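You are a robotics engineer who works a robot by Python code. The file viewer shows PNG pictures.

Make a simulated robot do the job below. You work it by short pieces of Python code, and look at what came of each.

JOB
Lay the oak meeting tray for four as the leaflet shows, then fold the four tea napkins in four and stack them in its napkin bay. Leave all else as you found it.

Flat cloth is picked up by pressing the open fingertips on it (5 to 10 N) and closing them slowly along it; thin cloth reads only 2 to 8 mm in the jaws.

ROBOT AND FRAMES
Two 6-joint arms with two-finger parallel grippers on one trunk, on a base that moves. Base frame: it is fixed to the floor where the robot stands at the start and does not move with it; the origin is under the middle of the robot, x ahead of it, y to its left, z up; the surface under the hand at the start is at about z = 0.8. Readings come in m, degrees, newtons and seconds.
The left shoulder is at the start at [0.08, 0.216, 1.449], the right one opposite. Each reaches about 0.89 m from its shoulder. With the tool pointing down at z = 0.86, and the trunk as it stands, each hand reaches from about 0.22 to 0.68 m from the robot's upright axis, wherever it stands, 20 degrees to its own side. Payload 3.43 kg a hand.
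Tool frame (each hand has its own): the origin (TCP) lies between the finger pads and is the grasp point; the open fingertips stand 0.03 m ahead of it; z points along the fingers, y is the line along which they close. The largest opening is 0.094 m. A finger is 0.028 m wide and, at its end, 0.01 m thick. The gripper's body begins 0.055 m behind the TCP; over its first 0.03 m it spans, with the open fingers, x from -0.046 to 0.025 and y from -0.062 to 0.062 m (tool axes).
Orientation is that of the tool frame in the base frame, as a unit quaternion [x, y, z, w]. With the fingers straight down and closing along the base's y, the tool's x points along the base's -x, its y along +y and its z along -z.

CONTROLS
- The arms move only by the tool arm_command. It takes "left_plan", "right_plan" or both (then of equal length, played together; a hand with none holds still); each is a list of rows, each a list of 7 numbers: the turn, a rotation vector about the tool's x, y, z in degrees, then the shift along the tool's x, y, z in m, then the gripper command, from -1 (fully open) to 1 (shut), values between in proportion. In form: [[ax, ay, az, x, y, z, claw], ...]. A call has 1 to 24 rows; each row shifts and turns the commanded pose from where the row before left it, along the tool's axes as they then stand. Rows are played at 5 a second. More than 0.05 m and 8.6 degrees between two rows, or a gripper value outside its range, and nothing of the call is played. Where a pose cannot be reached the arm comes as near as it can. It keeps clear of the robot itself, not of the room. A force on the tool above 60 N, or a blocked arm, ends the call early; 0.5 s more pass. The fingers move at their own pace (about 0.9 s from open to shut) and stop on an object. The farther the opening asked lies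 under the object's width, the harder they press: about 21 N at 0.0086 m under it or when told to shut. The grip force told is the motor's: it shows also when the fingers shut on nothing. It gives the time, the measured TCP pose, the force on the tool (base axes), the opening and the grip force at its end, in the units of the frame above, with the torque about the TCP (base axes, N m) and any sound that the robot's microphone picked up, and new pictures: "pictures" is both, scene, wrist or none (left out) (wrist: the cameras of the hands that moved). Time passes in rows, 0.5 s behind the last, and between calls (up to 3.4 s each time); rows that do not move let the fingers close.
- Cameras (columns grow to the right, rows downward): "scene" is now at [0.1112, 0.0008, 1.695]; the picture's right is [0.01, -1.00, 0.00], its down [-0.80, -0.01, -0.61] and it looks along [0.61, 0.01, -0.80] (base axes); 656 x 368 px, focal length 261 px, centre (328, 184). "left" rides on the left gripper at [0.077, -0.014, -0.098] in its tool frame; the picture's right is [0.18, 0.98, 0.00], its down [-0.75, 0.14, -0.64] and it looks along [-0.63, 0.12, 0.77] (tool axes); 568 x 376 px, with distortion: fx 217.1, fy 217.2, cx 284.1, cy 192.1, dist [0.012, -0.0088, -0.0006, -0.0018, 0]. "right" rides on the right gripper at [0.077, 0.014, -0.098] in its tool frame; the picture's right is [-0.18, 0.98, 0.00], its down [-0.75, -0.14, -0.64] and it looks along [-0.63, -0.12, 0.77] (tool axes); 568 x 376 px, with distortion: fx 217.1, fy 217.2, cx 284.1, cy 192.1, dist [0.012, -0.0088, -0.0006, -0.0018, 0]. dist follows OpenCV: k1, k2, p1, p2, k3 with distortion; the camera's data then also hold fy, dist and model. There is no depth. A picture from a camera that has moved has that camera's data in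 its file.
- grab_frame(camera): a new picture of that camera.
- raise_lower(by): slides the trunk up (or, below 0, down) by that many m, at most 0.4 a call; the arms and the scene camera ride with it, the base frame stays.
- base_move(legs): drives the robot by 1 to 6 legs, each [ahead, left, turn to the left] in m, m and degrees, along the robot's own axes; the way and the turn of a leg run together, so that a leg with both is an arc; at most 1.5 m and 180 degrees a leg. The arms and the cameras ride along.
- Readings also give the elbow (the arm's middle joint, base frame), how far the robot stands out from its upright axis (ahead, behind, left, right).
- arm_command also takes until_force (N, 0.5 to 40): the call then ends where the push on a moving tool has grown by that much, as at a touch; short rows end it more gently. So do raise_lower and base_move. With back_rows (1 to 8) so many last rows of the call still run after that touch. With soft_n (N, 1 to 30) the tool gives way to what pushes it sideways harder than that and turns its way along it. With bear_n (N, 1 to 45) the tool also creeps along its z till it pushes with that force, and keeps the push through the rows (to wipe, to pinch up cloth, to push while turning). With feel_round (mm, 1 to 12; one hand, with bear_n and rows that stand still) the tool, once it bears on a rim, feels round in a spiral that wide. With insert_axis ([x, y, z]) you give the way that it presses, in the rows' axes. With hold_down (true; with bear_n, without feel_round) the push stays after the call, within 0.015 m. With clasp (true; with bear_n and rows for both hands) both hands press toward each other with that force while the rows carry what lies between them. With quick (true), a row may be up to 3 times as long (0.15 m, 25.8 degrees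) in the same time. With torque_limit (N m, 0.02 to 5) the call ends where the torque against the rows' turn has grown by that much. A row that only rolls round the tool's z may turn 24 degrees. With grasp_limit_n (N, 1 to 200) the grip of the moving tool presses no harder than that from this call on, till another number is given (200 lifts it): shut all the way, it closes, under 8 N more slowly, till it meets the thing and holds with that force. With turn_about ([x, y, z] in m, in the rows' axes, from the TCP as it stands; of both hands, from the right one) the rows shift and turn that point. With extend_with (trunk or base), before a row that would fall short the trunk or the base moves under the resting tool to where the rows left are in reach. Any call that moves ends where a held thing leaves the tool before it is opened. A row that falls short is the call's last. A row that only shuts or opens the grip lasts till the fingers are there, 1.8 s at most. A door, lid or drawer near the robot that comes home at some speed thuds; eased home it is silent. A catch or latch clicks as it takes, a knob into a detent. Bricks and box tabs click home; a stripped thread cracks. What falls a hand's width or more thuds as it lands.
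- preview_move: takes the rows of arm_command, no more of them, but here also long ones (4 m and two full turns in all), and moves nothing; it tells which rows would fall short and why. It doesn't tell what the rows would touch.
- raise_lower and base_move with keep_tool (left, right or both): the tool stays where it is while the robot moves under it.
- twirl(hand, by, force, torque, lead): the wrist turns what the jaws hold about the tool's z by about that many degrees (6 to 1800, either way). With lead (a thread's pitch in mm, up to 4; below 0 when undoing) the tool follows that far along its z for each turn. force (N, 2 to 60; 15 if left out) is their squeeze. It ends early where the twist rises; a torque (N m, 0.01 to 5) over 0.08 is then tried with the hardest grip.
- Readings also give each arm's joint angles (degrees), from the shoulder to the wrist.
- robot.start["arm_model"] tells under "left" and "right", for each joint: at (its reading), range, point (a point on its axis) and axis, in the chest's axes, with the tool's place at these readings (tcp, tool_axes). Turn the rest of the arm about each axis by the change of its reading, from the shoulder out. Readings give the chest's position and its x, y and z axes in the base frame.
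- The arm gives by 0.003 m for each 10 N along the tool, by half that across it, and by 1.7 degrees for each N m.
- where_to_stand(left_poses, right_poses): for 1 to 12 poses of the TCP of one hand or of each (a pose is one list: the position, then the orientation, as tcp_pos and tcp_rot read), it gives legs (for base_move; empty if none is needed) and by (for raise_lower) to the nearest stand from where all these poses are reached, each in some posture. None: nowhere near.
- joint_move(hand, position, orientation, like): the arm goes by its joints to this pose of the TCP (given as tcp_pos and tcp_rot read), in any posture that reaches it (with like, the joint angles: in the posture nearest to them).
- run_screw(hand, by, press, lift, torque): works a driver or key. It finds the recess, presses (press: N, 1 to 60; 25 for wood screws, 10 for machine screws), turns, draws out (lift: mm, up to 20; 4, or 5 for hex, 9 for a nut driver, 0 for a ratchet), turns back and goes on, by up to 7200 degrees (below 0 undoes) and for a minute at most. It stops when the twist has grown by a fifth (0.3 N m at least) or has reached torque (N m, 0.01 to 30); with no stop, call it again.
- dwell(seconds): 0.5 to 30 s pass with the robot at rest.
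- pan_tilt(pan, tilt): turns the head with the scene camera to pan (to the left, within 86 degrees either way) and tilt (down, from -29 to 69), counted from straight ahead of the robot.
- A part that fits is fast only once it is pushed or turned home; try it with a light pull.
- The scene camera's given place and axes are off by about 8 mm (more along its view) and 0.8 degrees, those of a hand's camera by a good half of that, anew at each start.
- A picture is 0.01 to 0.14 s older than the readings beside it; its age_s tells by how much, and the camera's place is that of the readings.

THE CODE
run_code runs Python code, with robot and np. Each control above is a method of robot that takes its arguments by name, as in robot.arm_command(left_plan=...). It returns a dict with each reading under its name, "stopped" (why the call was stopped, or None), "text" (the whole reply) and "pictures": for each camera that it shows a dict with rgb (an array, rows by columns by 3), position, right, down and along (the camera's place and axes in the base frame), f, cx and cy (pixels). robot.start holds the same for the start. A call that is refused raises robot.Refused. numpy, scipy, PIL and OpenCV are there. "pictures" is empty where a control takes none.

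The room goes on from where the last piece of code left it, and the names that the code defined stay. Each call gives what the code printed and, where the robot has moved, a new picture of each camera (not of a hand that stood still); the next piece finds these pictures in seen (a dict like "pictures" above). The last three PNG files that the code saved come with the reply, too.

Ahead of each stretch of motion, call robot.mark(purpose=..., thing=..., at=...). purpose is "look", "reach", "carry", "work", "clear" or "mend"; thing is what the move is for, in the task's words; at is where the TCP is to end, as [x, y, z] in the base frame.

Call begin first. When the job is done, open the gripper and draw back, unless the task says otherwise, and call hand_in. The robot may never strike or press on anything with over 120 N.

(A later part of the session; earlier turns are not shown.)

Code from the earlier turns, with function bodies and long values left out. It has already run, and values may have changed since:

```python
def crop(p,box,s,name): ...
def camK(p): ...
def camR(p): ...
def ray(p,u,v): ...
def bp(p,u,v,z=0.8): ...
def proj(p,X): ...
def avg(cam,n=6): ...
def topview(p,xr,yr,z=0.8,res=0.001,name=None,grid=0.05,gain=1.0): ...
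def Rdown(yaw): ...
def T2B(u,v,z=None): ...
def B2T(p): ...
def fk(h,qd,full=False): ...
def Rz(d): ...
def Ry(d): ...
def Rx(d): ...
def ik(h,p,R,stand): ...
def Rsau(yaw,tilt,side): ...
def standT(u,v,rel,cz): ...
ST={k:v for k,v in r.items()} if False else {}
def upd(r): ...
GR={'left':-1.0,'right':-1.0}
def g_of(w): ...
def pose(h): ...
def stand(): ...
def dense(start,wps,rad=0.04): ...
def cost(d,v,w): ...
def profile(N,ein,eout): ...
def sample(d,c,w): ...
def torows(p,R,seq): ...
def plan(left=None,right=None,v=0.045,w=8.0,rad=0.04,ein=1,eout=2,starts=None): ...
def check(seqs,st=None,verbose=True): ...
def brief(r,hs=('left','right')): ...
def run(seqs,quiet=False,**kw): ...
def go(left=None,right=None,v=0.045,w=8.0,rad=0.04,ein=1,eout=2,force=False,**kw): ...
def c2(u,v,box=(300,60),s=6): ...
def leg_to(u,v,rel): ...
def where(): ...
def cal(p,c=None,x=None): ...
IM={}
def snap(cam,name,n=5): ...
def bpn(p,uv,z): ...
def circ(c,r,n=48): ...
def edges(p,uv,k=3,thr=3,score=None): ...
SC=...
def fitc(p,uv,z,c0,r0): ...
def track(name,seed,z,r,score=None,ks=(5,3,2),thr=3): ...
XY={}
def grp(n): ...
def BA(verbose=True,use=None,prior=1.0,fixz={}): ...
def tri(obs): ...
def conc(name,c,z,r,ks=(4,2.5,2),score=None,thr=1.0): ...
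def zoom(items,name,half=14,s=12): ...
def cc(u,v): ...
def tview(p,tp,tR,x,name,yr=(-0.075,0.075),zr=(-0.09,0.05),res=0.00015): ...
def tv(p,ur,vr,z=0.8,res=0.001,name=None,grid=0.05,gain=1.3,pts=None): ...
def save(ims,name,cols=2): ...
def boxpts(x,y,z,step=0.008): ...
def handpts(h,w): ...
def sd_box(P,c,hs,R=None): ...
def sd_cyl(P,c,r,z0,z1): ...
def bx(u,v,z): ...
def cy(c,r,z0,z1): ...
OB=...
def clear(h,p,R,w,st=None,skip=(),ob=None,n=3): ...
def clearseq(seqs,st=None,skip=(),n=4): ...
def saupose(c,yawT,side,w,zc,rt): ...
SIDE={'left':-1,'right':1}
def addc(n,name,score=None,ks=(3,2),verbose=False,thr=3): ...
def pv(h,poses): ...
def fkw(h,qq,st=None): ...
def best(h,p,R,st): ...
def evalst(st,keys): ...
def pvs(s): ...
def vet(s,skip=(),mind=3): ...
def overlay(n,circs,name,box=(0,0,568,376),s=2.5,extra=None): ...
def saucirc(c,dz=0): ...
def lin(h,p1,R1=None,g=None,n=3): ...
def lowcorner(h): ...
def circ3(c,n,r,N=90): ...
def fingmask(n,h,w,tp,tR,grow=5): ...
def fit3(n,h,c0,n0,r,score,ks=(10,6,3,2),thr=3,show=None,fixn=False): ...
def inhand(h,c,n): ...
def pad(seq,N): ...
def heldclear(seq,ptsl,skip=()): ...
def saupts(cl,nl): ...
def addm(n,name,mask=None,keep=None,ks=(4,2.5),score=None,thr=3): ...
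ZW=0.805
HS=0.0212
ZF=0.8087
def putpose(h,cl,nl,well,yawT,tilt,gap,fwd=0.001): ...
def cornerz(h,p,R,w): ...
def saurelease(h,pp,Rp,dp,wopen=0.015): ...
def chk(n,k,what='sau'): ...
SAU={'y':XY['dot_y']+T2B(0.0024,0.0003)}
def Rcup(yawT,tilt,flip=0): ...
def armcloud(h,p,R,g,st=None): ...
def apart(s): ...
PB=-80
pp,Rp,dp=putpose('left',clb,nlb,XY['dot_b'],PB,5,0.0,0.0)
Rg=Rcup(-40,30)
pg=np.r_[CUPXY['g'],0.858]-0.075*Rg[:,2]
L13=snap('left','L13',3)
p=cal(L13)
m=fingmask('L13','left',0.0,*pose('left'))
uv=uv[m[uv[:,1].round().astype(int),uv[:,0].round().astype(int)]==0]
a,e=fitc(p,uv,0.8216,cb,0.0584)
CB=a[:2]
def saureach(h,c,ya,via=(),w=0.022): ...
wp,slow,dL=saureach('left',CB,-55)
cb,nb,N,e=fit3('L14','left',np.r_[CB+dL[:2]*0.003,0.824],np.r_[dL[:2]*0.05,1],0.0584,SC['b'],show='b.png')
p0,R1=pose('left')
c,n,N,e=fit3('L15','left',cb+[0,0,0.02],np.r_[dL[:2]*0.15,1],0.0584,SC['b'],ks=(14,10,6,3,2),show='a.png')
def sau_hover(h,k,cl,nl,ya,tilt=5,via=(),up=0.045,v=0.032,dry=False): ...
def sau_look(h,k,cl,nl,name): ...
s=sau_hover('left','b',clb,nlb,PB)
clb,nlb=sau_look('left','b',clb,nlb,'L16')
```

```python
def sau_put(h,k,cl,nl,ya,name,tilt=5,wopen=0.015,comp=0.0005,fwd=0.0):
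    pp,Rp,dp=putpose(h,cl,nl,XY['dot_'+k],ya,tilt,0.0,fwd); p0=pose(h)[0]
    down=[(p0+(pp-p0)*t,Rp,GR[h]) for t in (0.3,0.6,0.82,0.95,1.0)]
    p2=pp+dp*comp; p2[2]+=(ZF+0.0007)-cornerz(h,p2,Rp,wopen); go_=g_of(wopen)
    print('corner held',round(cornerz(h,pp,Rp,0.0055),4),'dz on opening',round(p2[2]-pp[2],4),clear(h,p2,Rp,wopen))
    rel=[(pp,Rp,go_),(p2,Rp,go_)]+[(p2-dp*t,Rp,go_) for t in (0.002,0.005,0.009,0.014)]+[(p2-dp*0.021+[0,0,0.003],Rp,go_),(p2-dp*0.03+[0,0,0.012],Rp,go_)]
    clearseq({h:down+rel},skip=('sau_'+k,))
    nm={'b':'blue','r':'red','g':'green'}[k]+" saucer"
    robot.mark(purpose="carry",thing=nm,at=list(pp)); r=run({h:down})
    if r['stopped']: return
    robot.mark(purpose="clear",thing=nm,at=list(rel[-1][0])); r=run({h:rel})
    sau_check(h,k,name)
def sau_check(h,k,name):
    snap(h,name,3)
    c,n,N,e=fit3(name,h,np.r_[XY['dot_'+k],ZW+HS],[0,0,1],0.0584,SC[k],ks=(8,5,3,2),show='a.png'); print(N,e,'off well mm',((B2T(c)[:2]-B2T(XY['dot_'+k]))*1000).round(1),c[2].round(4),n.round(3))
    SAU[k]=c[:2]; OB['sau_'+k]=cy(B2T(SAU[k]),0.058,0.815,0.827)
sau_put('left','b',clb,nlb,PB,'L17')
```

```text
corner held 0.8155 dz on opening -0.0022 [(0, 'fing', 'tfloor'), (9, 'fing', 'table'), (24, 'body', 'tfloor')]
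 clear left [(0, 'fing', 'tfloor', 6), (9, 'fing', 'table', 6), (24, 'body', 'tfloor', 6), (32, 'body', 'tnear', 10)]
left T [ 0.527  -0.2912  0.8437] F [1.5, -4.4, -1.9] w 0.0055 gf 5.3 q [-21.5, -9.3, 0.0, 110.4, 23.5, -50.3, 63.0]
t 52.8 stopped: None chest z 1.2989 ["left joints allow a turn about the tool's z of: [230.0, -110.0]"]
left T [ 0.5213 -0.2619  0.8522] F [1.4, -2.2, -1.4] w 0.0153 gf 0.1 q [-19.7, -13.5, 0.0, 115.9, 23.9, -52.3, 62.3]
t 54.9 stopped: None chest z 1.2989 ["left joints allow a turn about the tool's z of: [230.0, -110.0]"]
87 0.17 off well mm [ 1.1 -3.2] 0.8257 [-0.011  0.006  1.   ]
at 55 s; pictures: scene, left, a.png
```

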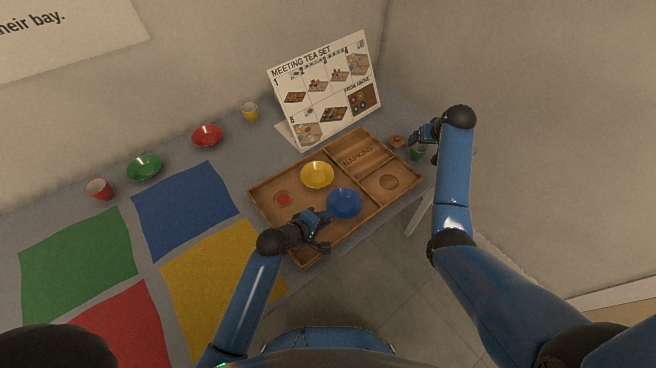

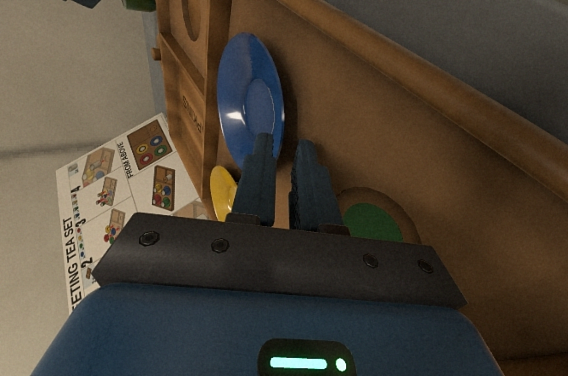

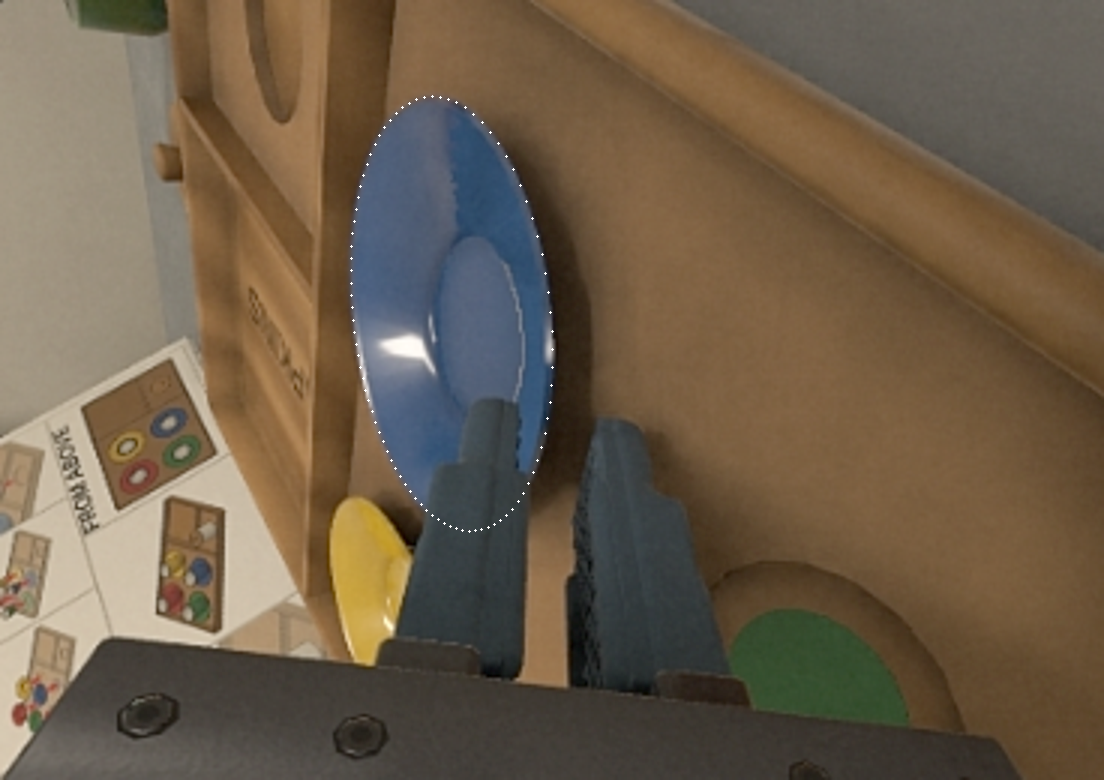

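```python
S17=snap('scene','S17',4); chk('S17','b'); chk('S17','y'); chk('S17','r','dot')
for ya in (-30,-20,-10,0,10):
    p,R,d=saupose(XY['sau_r'],ya,-1,0.022,0.801,0.046); b=best('left',p,R,stand())
    pp,Rp,dp=putpose('left',clb*[0,1,1],nlb*[0,1,1],XY['dot_r'],ya,5,0,0); pp=pp-[0,0,0.002]; b2=best('left',pp,Rp,stand())
    print(ya,round(b[1]),clear('left',p,R,0.022,skip=('sau_r',('fing','table')),n=1),'|',round(b2[1]),b2[0].round(),clear('left',pp,Rp,0.015,skip=(('fing','tfloor'),('fing','table')),n=2))
```

```text
S17 sau b off mm [-0.2 -0.6] r 0.0575 43
S17 sau y off mm [2.2 0.6] r 0.058 42
S17 dot r off mm [0.2 0.3] r 0.0214 46
-30 20 [(33, 'body', 'table')] | 18 [-23. -15.   0. 115. -31. -53. 128.] [(3, 'body', 'tleft'), (14, 'fing', 'tleft')]
-20 23 [(33, 'body', 'table')] | 22 [-29. -11.   0. 111. -42. -63. 143.] [(3, 'body', 'tleft'), (25, 'body', 'tfloor')]
-10 21 [(33, 'body', 'table')] | 18 [-34.  -6.   0. 106. -49. -74. 154.] [(6, 'body', 'tleft'), (25, 'body', 'tfloor')]
0 12 [(33, 'body', 'table')] | 10 [-36.   0.   0. 100. -53. -83. 162.] [(25, 'body', 'tfloor'), (29, 'body', 'tleft')]
10 -99 [(33, 'body', 'table')] | 2 [-38.   7.   0.  93. -55. -91. 170.] [(25, 'body', 'tfloor'), (34, 'body', 'table')]
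at 55 s; pictures: none, as the robot has not moved
```

```python
def sau_pick(h,k,c,ya,via,name):
    wp,slow,d=saureach(h,c,ya,via)
    s=plan(**{h:wp},v=0.045,w=8,eout=1); s[h]=s[h]+slow+[(slow[-1][0],slow[-1][1],g_of(0.0035))]
    ok=vet(s); apart(s)
    if not ok: return
    nm={'b':'blue','r':'red','g':'green'}[k]+" saucer"
    robot.mark(purpose="reach",thing=nm,at=list(slow[-1][0])); r=run(s)
    snap(h,name+'a',3); cb,nb,N,e=fit3(name+'a',h,np.r_[c+d[:2]*0.003,0.824],np.r_[d[:2]*0.05,1],0.0584,SC[k],show='b.png'); print(N,e); cl,nl=inhand(h,cb,nb)
    if r['stopped'] or not(0.005<ST[h+'_gripper_width']<0.009 and 2<ST[h+'_finger_force']<12 and cl[2]<0.064): print('check grip'); return
    p0,R1=pose(h); robot.mark(purpose="carry",thing=nm,at=list(np.r_[XY['dot_'+k],0.845]))
    r=run({h:[(p0+[0,0,z],R1,GR[h]) for z in (0.003,0.008,0.015,0.022,0.027)]})
    snap(h,name,3); c,n,N,e=fit3(name,h,cb+[0,0,0.02],np.r_[d[:2]*0.15,1],0.0584,SC[k],ks=(14,10,6,3,2),show='a.png'); print(N,e); return inhand(h,c,n)
pl,Rl=pose('left')
out=sau_pick('left','r',XY['sau_r'],-15,[(pl+T2B(0.01,0.02,0.06),None)],'L18')
```

```text
left rows 22 min margin 19.2 at 0 end q [ 17.  39.   0.  43.  -9. -31. 102.] max dq 12.0 elbow z min 0.935
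 clear left [(-9, 'fing', 'sau_r', 19), (1, 'fing', 'table', 15), (30, 'fing', 'tfar', 6), (32, 'fing', 'tfloor', 0)]
 preview left every row is in reach
 hands apart mm 202 at 0
left T [ 1.0329 -0.1166  0.8368] F [-1.6, 1.9, -1.0] w 0.0063 gf 7.4 q [16.4, 39.0, 0.0, 43.3, -9.2, -30.2, 101.7]
t 60.2 stopped: None chest z 1.299 ["left joints allow a turn about the tool's z of: [270.0, -70.0]"]
81 0.2
centre T [ 1.0971 -0.1323  0.823 ] tilt 3.5 in tool [-0.0015 -0.0292  0.0608] [ 0.024 -0.827 -0.562] rim in tool [-0.0025  0.0034  0.0128]
left T [ 1.0334 -0.117   0.8624] F [0.7, -0.5, -1.9] w 0.0053 gf 5.2 q [16.4, 37.9, 0.0, 50.3, -7.7, -36.7, 100.0]
t 61.6 stopped: None chest z 1.2989 ["left joints allow a turn about the tool's z of: [270.0, -70.0]"]
79 0.19
centre T [ 1.0971 -0.1325  0.8443] tilt 8.2 in tool [-0.0016 -0.0262  0.0627] [ 0.019 -0.867 -0.499] rim in tool [-0.0022  0.0027  0.0125]
at 62 s; pictures: scene, left, b.png, a.png
```

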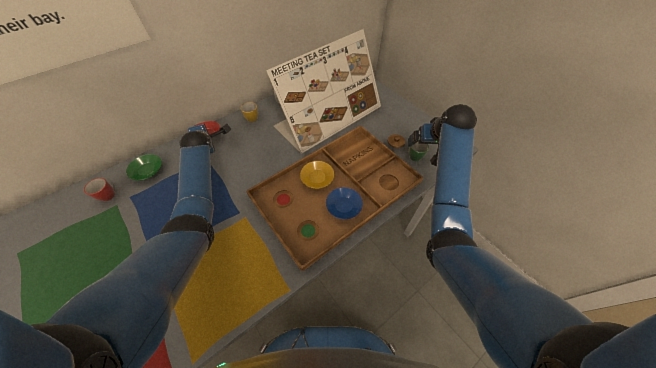

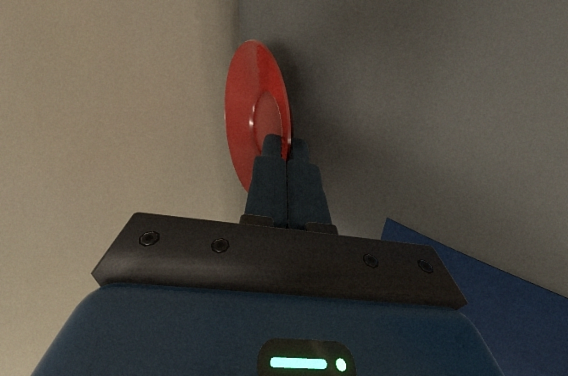

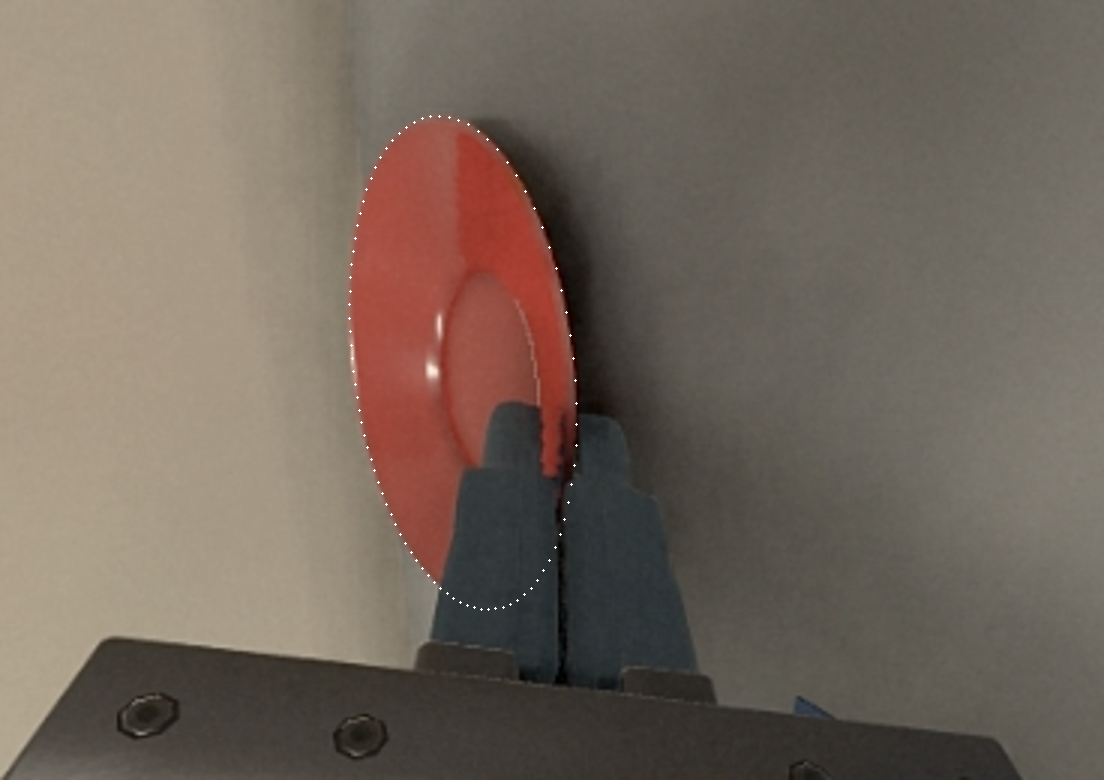

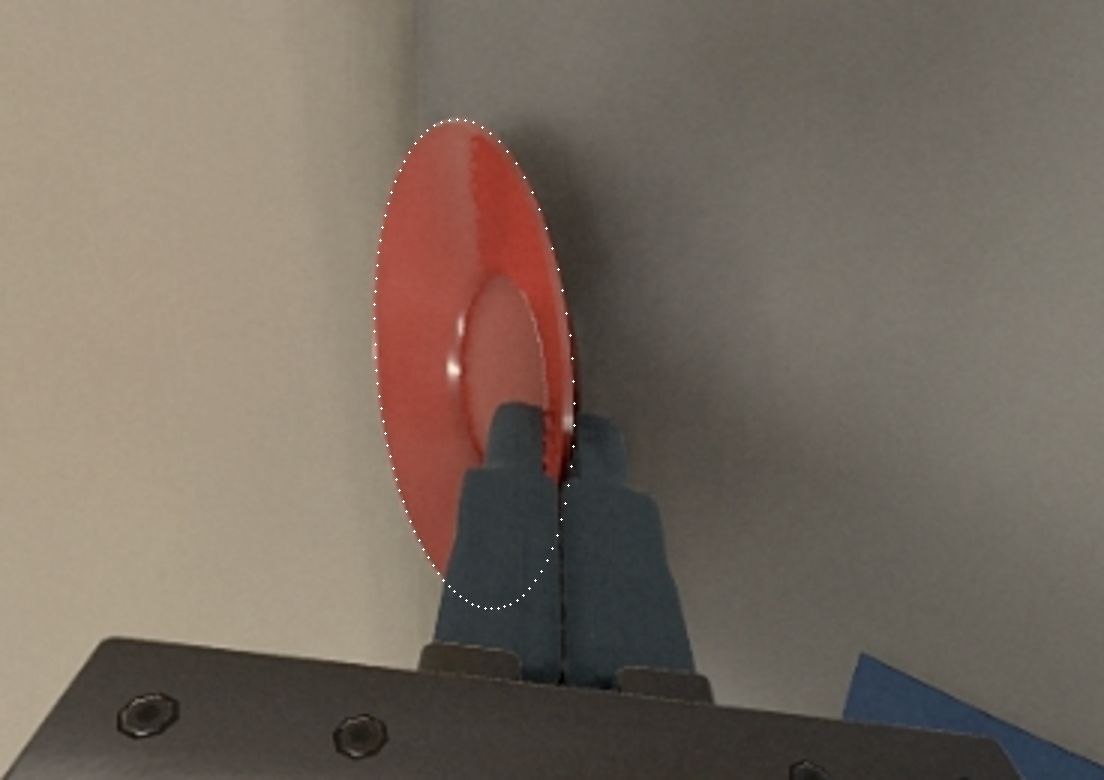

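```python
clr,nlr=out
s=sau_hover('left','r',clr,nlr,-3,up=0.05)
if not ST['stopped']:
    cl2,nl2=sau_look('left','r',clr,nlr,'L19')
    if np.linalg.norm(cl2-clr)<0.003: sau_put('left','r',cl2,nl2,-3,'L20',fwd=-0.0003)
```

```text
left rows 19 min margin 13.9 at 18 end q [-36.  -1.   0. 105. -51. -82. 158.] max dq 10.0 elbow z min 0.936
 clear left [(23, 'fing', 'tfloor', 18), (31, 'body', 'tleft', 18), (32, 'fing', 'table', 18), (42, 'body', 'tfloor', 18)]
 preview left every row is in reach
 held [(13, 'tfloor', 18), (22, 'table', 18), (22, 'tleft', 18), (23, 'tfar', 18)]
 hands apart mm 180 at 16
left T [ 0.6141 -0.2116  0.8595] F [0.3, -0.4, 0.9] w 0.0053 gf 5.7 q [-35.8, -1.6, 0.0, 105.5, -51.1, -81.7, 158.3]
t 65.9 stopped: None chest z 1.2989 ["left joints allow a turn about the tool's z of: [330.0, -10.0]"]
80 0.23
centre T [ 0.68   -0.214   0.8454] tilt 5.2 in tool [-0.0014 -0.026   0.0623] [ 0.018 -0.87  -0.493] rim in tool [-0.002   0.0026  0.0118]
corner held 0.815 dz on opening -0.0017 [(0, 'fing', 'tfloor'), (9, 'fing', 'table'), (23, 'body', 'tleft')]
 clear left [(0, 'fing', 'tfloor', 6), (9, 'fing', 'table', 6), (22, 'body', 'tleft', 10), (24, 'body', 'tfloor', 6)]
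left T [ 0.6147 -0.2123  0.8428] F [1.1, 1.0, 1.2] w 0.0053 gf 5.6 q [-35.9, -1.6, 0.0, 102.4, -51.9, -79.9, 160.6]
t 67.2 stopped: None chest z 1.299 ["left joints allow a turn about the tool's z of: [330.0, -10.0]"]
left T [ 0.5854 -0.2104  0.8524] F [0.6, 2.0, 0.3] w 0.0151 gf 0.0 q [-40.5, -2.8, 0.0, 105.6, -52.6, -85.0, 161.4]
t 69.2 stopped: None chest z 1.2989 ["left joints allow a turn about the tool's z of: [330.0, -10.0]"]
88 0.3 off well mm [2.1 0.3] 0.8266 [-0.006 -0.006  1.   ]
at 69 s; pictures: scene, left, a.png
```

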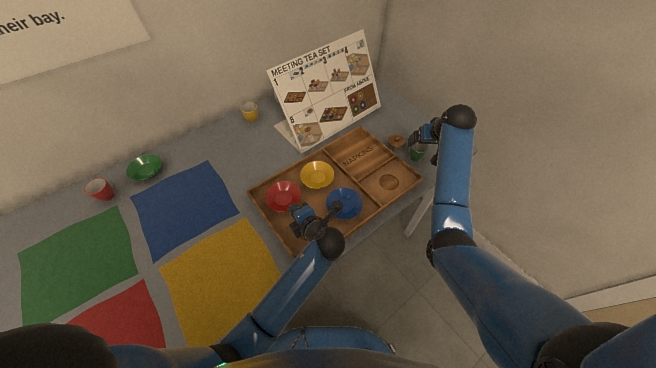

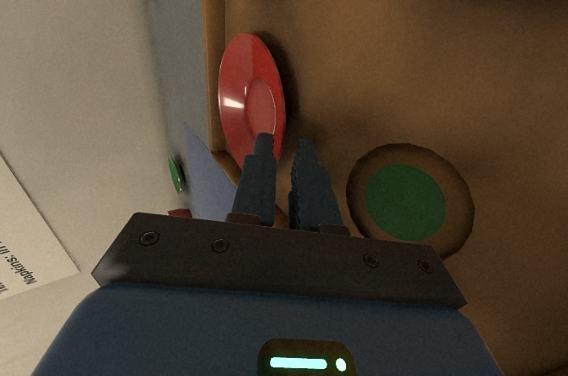

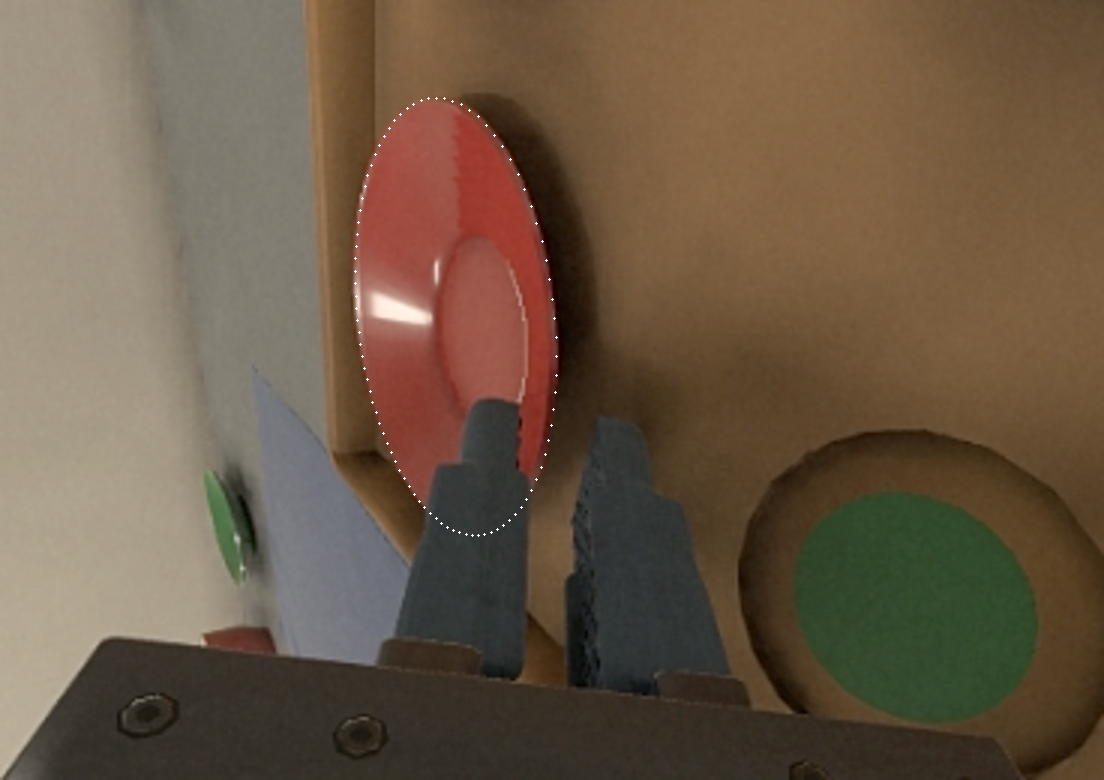

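```python
for tilt in (8,10,12,14):
  for ya in (-44,-41,-38):
    pp,Rp,dp=putpose('left',clr,nlr,XY['dot_g'],ya,tilt,0,0); p2=pp.copy(); p2[2]+=ZF+0.0012-cornerz('left',pp,Rp,0.016); b2=best('left',p2,Rp,stand())
    print(tilt,ya,round(b2[1]),b2[0].round(),'dz',round(p2[2]-pp[2],4),clear('left',p2,Rp,0.016,skip=(('fing','tfloor'),('fing','table')),n=4))
pp,Rp,dp=putpose('left',clr,nlr,XY['dot_g'],-41,11,0,0)
print(pv('left',[(pp+[0,0,0.08],Rp),(pp,Rp),(pp-0.05*Rp[:,2],Rp)]))
for ya in (-20,-10,0,10,20):
    p,R,d=saupose(XY['sau_g'],ya,-1,0.022,0.801,0.046); b=best('left',p,R,stand()); print(ya,round(b[1]),b[0].round(),clear('left',p,R,0.022,skip=('sau_g',('fing','table')),n=1))
```

```text
8 -44 6 [-43. -27.   0. 125. -33. -57. 135.] dz -0.0054 [(5, 'fing', 'tleft'), (9, 'fing', 'tnear'), (15, 'body', 'tleft'), (15, 'body', 'tnear')]
8 -41 8 [-46. -25.   0. 124. -37. -61. 140.] dz -0.0054 [(7, 'fing', 'tleft'), (7, 'fing', 'tnear'), (14, 'body', 'tleft'), (14, 'body', 'tnear')]
8 -38 9 [-48. -24.   0. 123. -40. -65. 144.] dz -0.0054 [(5, 'fing', 'tnear'), (10, 'fing', 'tleft'), (14, 'body', 'tleft'), (14, 'body', 'tnear')]
10 -44 7 [-42. -26.   0. 126. -31. -59. 132.] dz -0.0082 [(6, 'fing', 'tleft'), (11, 'fing', 'tnear'), (16, 'body', 'tleft'), (16, 'body', 'tnear')]
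10 -41 8 [-45. -25.   0. 125. -34. -63. 137.] dz -0.0082 [(9, 'fing', 'tleft'), (9, 'fing', 'tnear'), (15, 'body', 'tleft'), (15, 'body', 'tnear')]
10 -38 10 [-47. -23.   0. 124. -37. -66. 142.] dz -0.0082 [(7, 'fing', 'tnear'), (11, 'fing', 'tleft'), (15, 'body', 'tleft'), (15, 'body', 'tnear')]
12 -44 8 [-41. -25.   0. 126. -28. -62. 130.] dz -0.011 [(8, 'fing', 'tleft'), (12, 'fing', 'tnear'), (17, 'body', 'tleft'), (17, 'body', 'tnear')]
12 -41 9 [-44. -24.   0. 125. -31. -65. 135.] dz -0.011 [(10, 'fing', 'tleft'), (10, 'fing', 'tnear'), (17, 'body', 'tleft'), (17, 'body', 'tnear')]
12 -38 11 [-46. -22.   0. 125. -34. -68. 139.] dz -0.011 [(9, 'fing', 'tnear'), (13, 'fing', 'tleft'), (17, 'body', 'tleft'), (17, 'body', 'tnear')]
14 -44 9 [-40. -24.   0. 126. -26. -64. 128.] dz -0.0138 [(9, 'fing', 'tleft'), (14, 'fing', 'tnear'), (19, 'body', 'tleft'), (19, 'body', 'tnear')]
14 -41 10 [-42. -23.   0. 126. -29. -67. 132.] dz -0.0138 [(12, 'fing', 'tleft'), (12, 'fing', 'tnear'), (19, 'body', 'tleft'), (19, 'body', 'tnear')]
14 -38 11 [-45. -22.   0. 125. -32. -70. 137.] dz -0.0138 [(10, 'fing', 'tnear'), (14, 'fing', 'tleft'), (18, 'body', 'tleft'), (18, 'body', 'tnear')]
every row is in reach
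-20 41 [ 43.  29.   0.  61.  29. -45.  52.] [(33, 'body', 'table')]
-10 39 [ 39.  26.   0.  65.  14. -41.  72.] [(33, 'body', 'table')]
0 39 [ 35.  26.   0.  66.  -4. -40.  95.] [(33, 'body', 'table')]
10 41 [ 30.  27.   0.  64. -20. -42. 116.] [(33, 'body', 'table')]
20 37 [ 26.  30.   0.  59. -34. -47. 135.] [(33, 'body', 'table')]
at 69 s; pictures: scene
```

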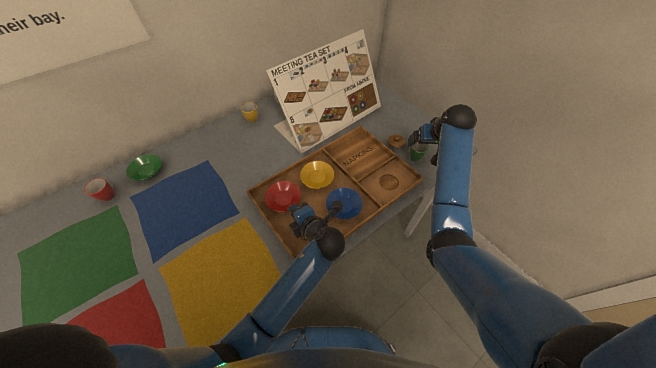

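```python
pl,Rl=pose('left')
out=sau_pick('left','g',XY['sau_g'],-10,[(pl+T2B(0.0,0.015,0.06),None)],'L21')
```

```text
left rows 22 min margin 13.7 at 0 end q [ 39.  26.   0.  65.  14. -41.  72.] max dq 11.0 elbow z min 0.935
 clear left [(-9, 'fing', 'sau_g', 19), (1, 'fing', 'table', 15), (28, 'fing', 'sau_r', 0), (33, 'body', 'table', 15)]
 preview left every row is in reach
 hands apart mm 163 at 0
left T [1.0171 0.1159 0.8356] F [0.1, -0.5, 1.1] w 0.0065 gf 8.0 q [39.1, 26.0, 0.0, 65.6, 14.2, -40.7, 72.1]
t 74.9 stopped: None chest z 1.2989 ["left joints allow a turn about the tool's z of: [240.0, -100.0]"]
81 0.22
centre T [1.0826 0.1045 0.8225] tilt 2.4 in tool [ 0.     -0.0303  0.0606] [-0.017 -0.813 -0.581] rim in tool [0.0007 0.0034 0.0135]
left T [1.0176 0.1156 0.8616] F [1.4, -0.2, -3.8] w 0.0053 gf 4.9 q [39.0, 25.9, 0.0, 70.6, 12.7, -45.9, 74.1]
t 76.5 stopped: None chest z 1.2989 ["left joints allow a turn about the tool's z of: [240.0, -90.0]"]
78 0.23
centre T [1.0811 0.1049 0.8441] tilt 8.0 in tool [-0.0003 -0.026   0.0615] [-0.021 -0.864 -0.503] rim in tool [0.0004 0.0032 0.0113]
at 76 s; pictures: scene, left, b.png, a.png
```

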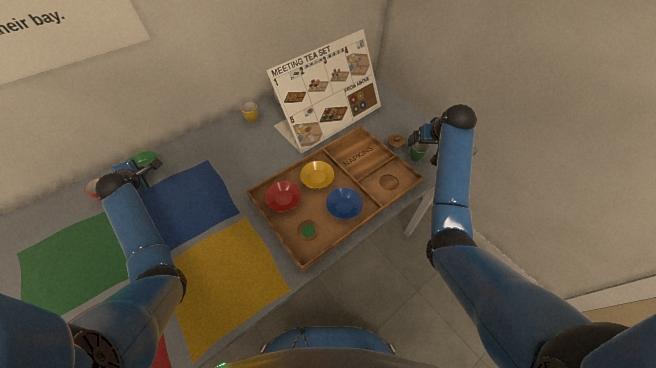

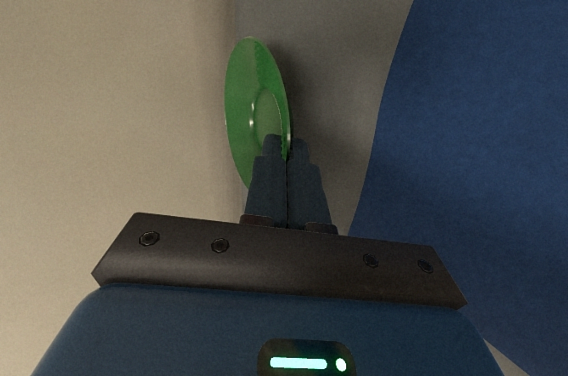

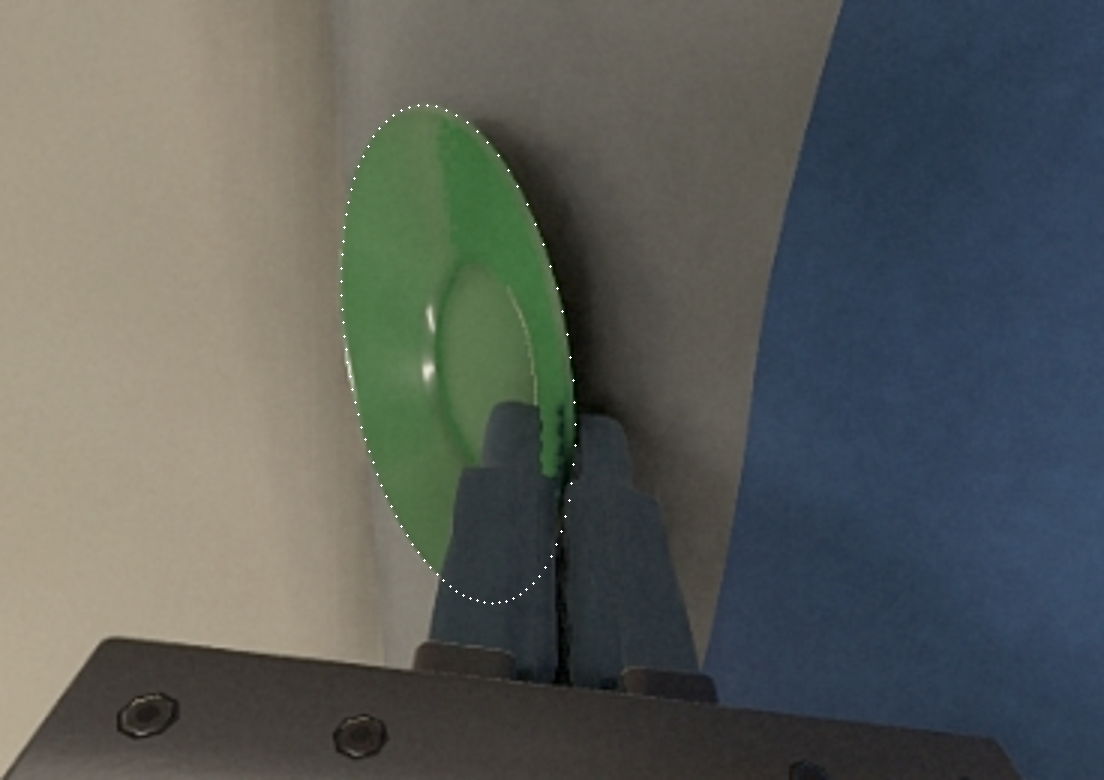

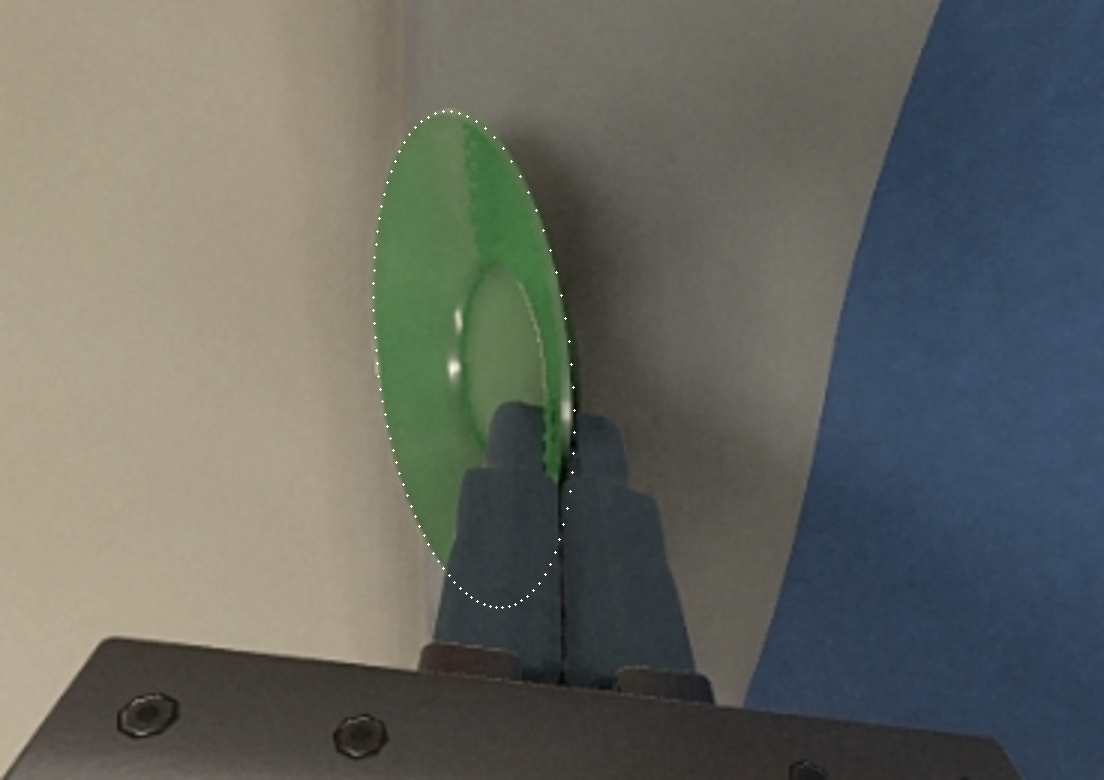

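```python
clg,nlg=out
s=sau_hover('left','g',clg,nlg,-41,tilt=8.5,up=0.045,v=0.035)
if not ST['stopped']:
    clg,nlg=sau_look('left','g',clg,nlg,'L22')
    h='left'; wopen=0.017
    pp,Rp,dp=putpose(h,clg,nlg,XY['dot_g'],-41,8.5,0.0,0.0); p0=pose(h)[0]
    down=[(p0+(pp-p0)*t,Rp,GR[h]) for t in (0.3,0.6,0.82,0.95,1.0)]
    p2=pp+dp*0.001; p2[2]+=(ZF+0.0008)-cornerz(h,p2,Rp,wopen); go_=g_of(wopen)
    rel=[(pp,Rp,go_),((pp+p2)/2,Rp,go_),(p2,Rp,go_)]+[(p2-dp*t+[0,0,z],Rp,go_) for t,z in ((0.002,0),(0.005,0),(0.009,0.002),(0.014,0.0055),(0.021,0.011),(0.03,0.02))]
    print(p2[2]-pp[2]); clearseq({h:down+rel},skip=('sau_g',)); check({h:down+rel})
```

```text
left rows 22 min margin 8.7 at 16 end q [-46. -24.   0. 128. -36. -66. 135.] max dq 9.0 elbow z min 0.935
 clear left [(27, 'fing', 'tfloor', 21), (27, 'fing', 'tleft', 21), (29, 'fing', 'tnear', 21), (33, 'body', 'tleft', 21)]
 preview left every row is in reach
 held [(13, 'tfloor', 21), (22, 'table', 21), (27, 'sau_r', 21), (28, 'tleft', 21)]
 hands apart mm 173 at 19
left T [ 0.492  -0.1754  0.8652] F [1.7, -1.2, -0.4] w 0.0055 gf 5.1 q [-46.5, -23.9, 0.0, 127.8, -36.4, -66.8, 135.6]
t 81.9 stopped: None chest z 1.2989 ["left joints allow a turn about the tool's z of: [300.0, -30.0]"]
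79 0.23
centre T [ 0.5439 -0.219   0.8453] tilt 8.5 in tool [-0.0006 -0.0267  0.0654] [-0.008 -0.864 -0.503] rim in tool [-0.0003  0.0024  0.0152]
-0.007741612806408504
 clear left [(1, 'fing', 'tfloor', 7), (3, 'fing', 'tleft', 10), (3, 'fing', 'tnear', 10), (9, 'fing', 'table', 7)]
left rows 14 min margin -4.9 at 13 end q [-53. -28.   0. 130. -40. -68. 143.] max dq 2.0 elbow z min 0.954
at 82 s; pictures: scene, left, a.png
```

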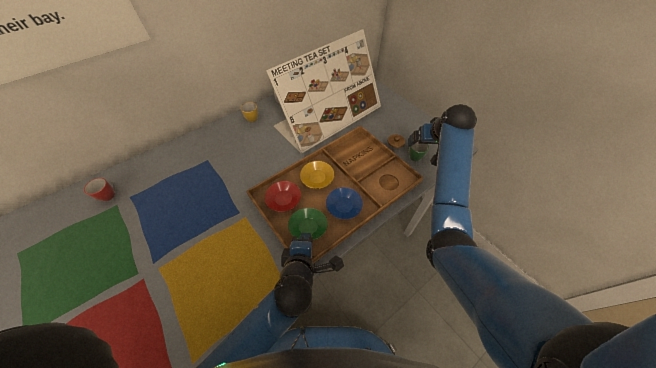

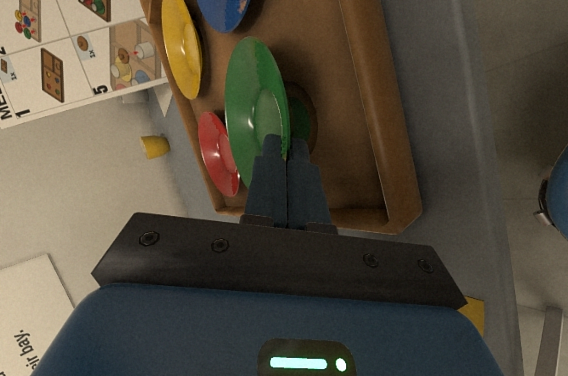

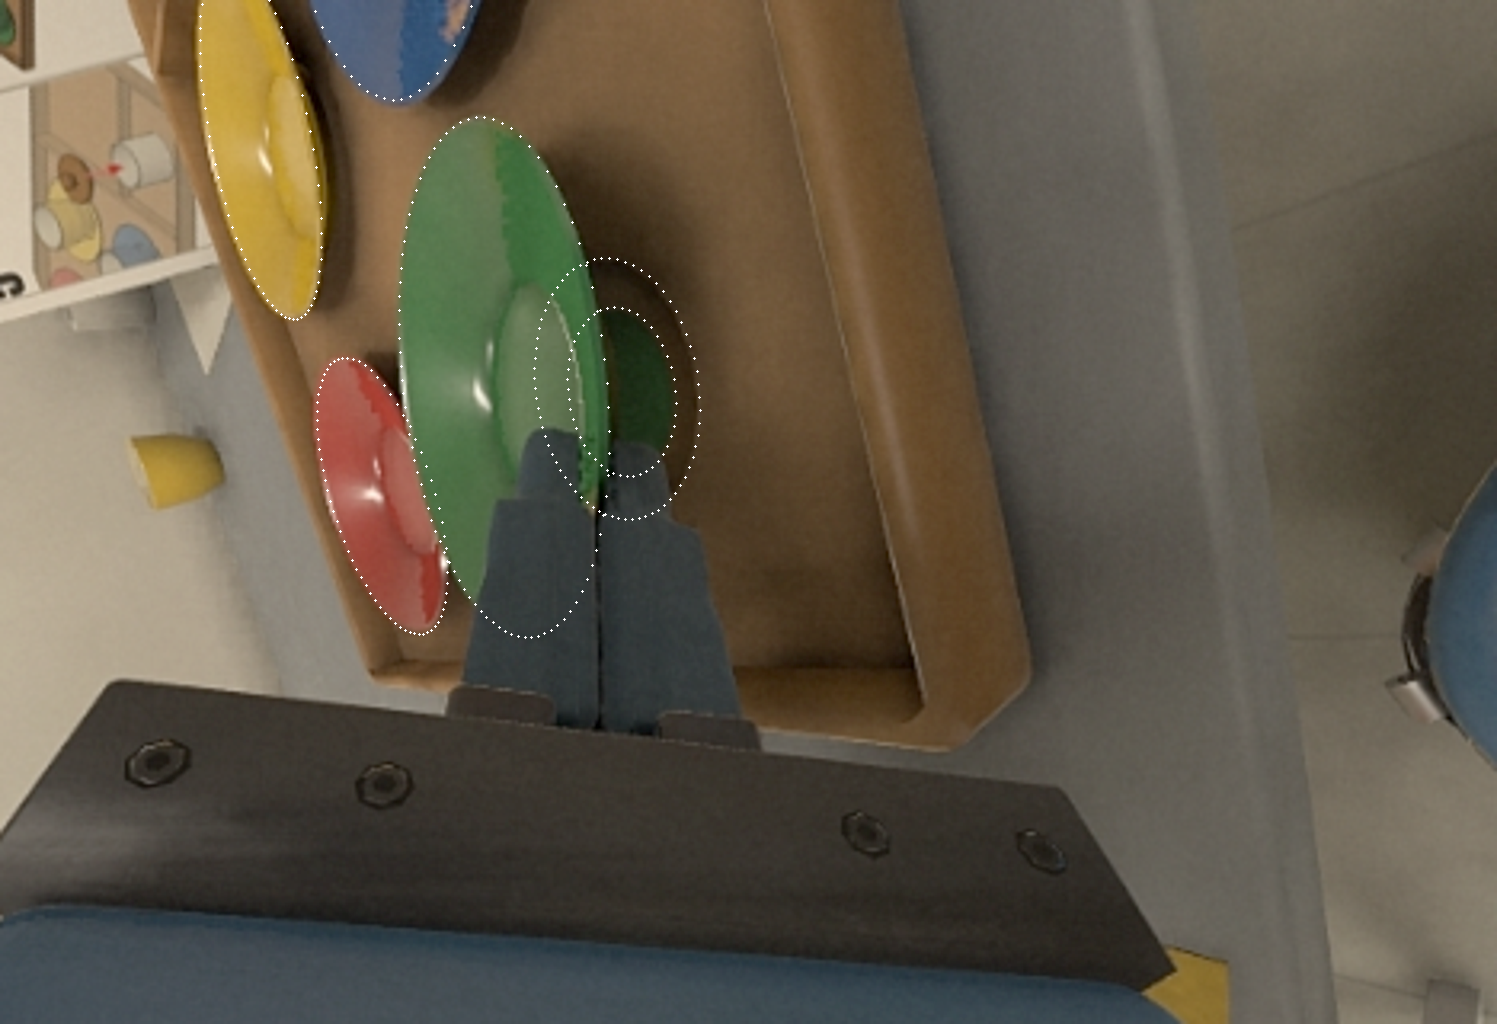

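```python
rel=[(pp,Rp,go_),((pp+p2)/2,Rp,go_),(p2,Rp,go_)]+[(p2-dp*t+[0,0,z],Rp,go_) for t,z in ((0.002,0),(0.0045,0.0005),(0.008,0.003),(0.012,0.006),(0.017,0.010),(0.022,0.018))]
s={h:down+rel}; clearseq(s,skip=('sau_g',)); pvs(s)
robot.mark(purpose="carry",thing="green saucer",at=list(pp)); r=run({h:down})
if not r['stopped']:
    robot.mark(purpose="clear",thing="green saucer",at=list(rel[-1][0])); r=run({h:rel})
    sau_check(h,'g','L23')
    S23=snap('scene','S23',4)
    for k in 'rgby': chk('S23',k)
```

```text
clear left [(1, 'fing', 'tfloor', 7), (4, 'fing', 'tleft', 10), (4, 'fing', 'tnear', 10), (9, 'fing', 'table', 7)]
 preview left every row is in reach
left T [ 0.4906 -0.1724  0.851 ] F [0.6, -1.4, -0.2] w 0.0055 gf 5.6 q [-46.0, -25.1, 0.0, 126.1, -36.1, -63.5, 137.4]
t 83.1 stopped: None chest z 1.2989 ["left joints allow a turn about the tool's z of: [310.0, -30.0]"]
left T [ 0.4738 -0.159   0.8603] F [1.0, -2.1, 0.8] w 0.0174 gf 0.0 q [-50.7, -27.5, 0.0, 129.2, -38.5, -66.9, 140.9]
t 85.4 stopped: None chest z 1.2989 ["left joints allow a turn about the tool's z of: [310.0, -30.0]"]
83 0.23 off well mm [ 2.1 -1.9] 0.8267 [ 0.003 -0.002  1.   ]
S23 sau r off mm [ 0.4 -0.8] r 0.0578 44
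S23 sau g off mm [-1.3 -1.5] r 0.0576 41
S23 sau b off mm [-0.5 -0.3] r 0.0577 46
S23 sau y off mm [2.  0.8] r 0.0579 40
at 85 s; pictures: scene, left, a.png
```

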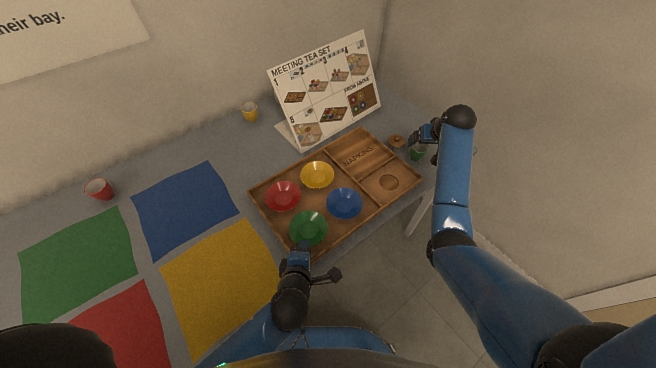

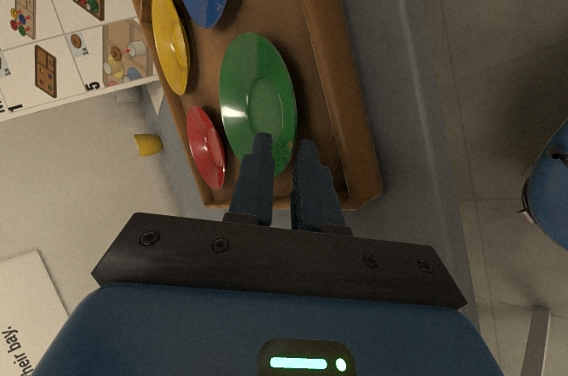

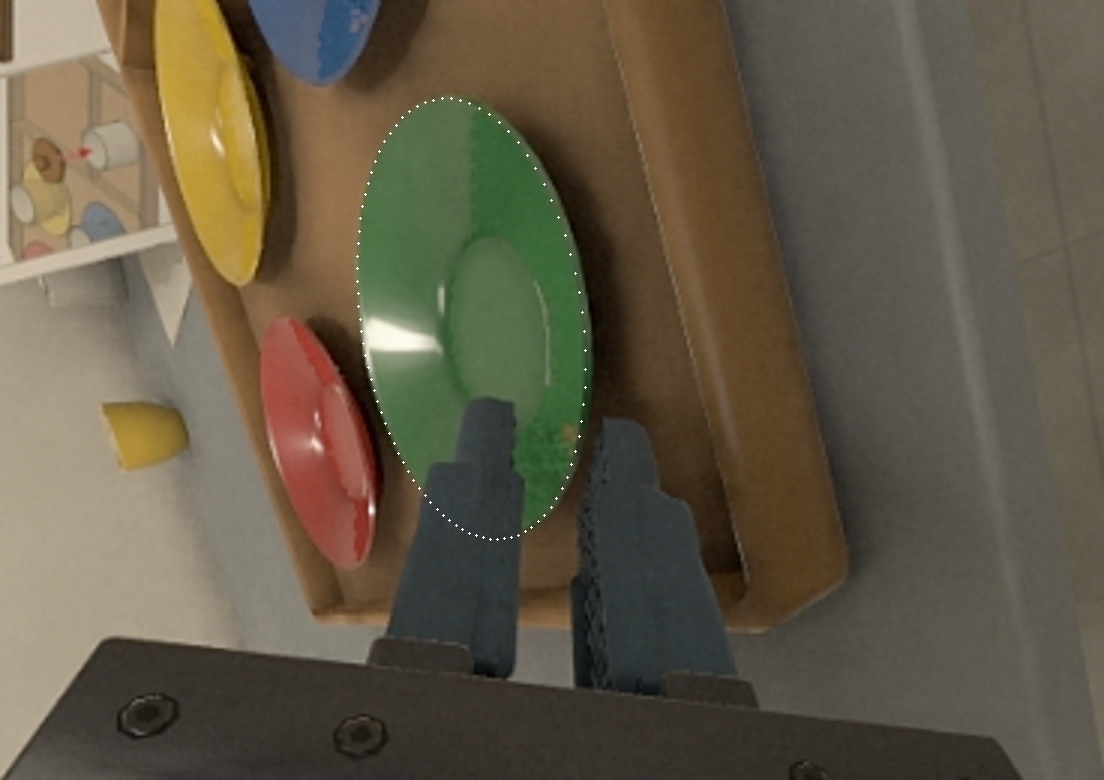

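```python
for k in 'rgb':
    a=chk('S23',k); SAU[k]=0.5*(a[:2]+SAU[k]) if k=='g' else 0.65*a[:2]+0.35*SAU[k]
print({k:((B2T(SAU[k])-B2T(XY['dot_'+k]))*1000).round(1) for k in SAU})
tiles=[]
for n in ('L13','L7'):
    cs=[circ(T2B(u,v,0.858),0.031,16) for u in (1.10,) for v in (-0.6,-0.7,-0.8)]
    tiles.append(overlay(n,cs,None,(60,0,260,170),3.6))
save(tiles,'a.png',2)
crop(IM['L7'],(85,0,200,145),8,'b.png')
R14=snap('right','R14',5); crop(R14,(200,20,420,200),6,'c.png')
```

```text
S23 sau r off mm [ 0.4 -0.8] r 0.0578 44
S23 sau g off mm [-1.3 -1.5] r 0.0576 41
S23 sau b off mm [-0.5 -0.3] r 0.0577 46
{'y': array([2.4, 0.3]), 'b': array([ 0.1, -1.4]), 'r': array([ 1. , -0.4]), 'g': array([ 0.4, -1.7])}
at 85 s; pictures: a.png, b.png, c.png
```

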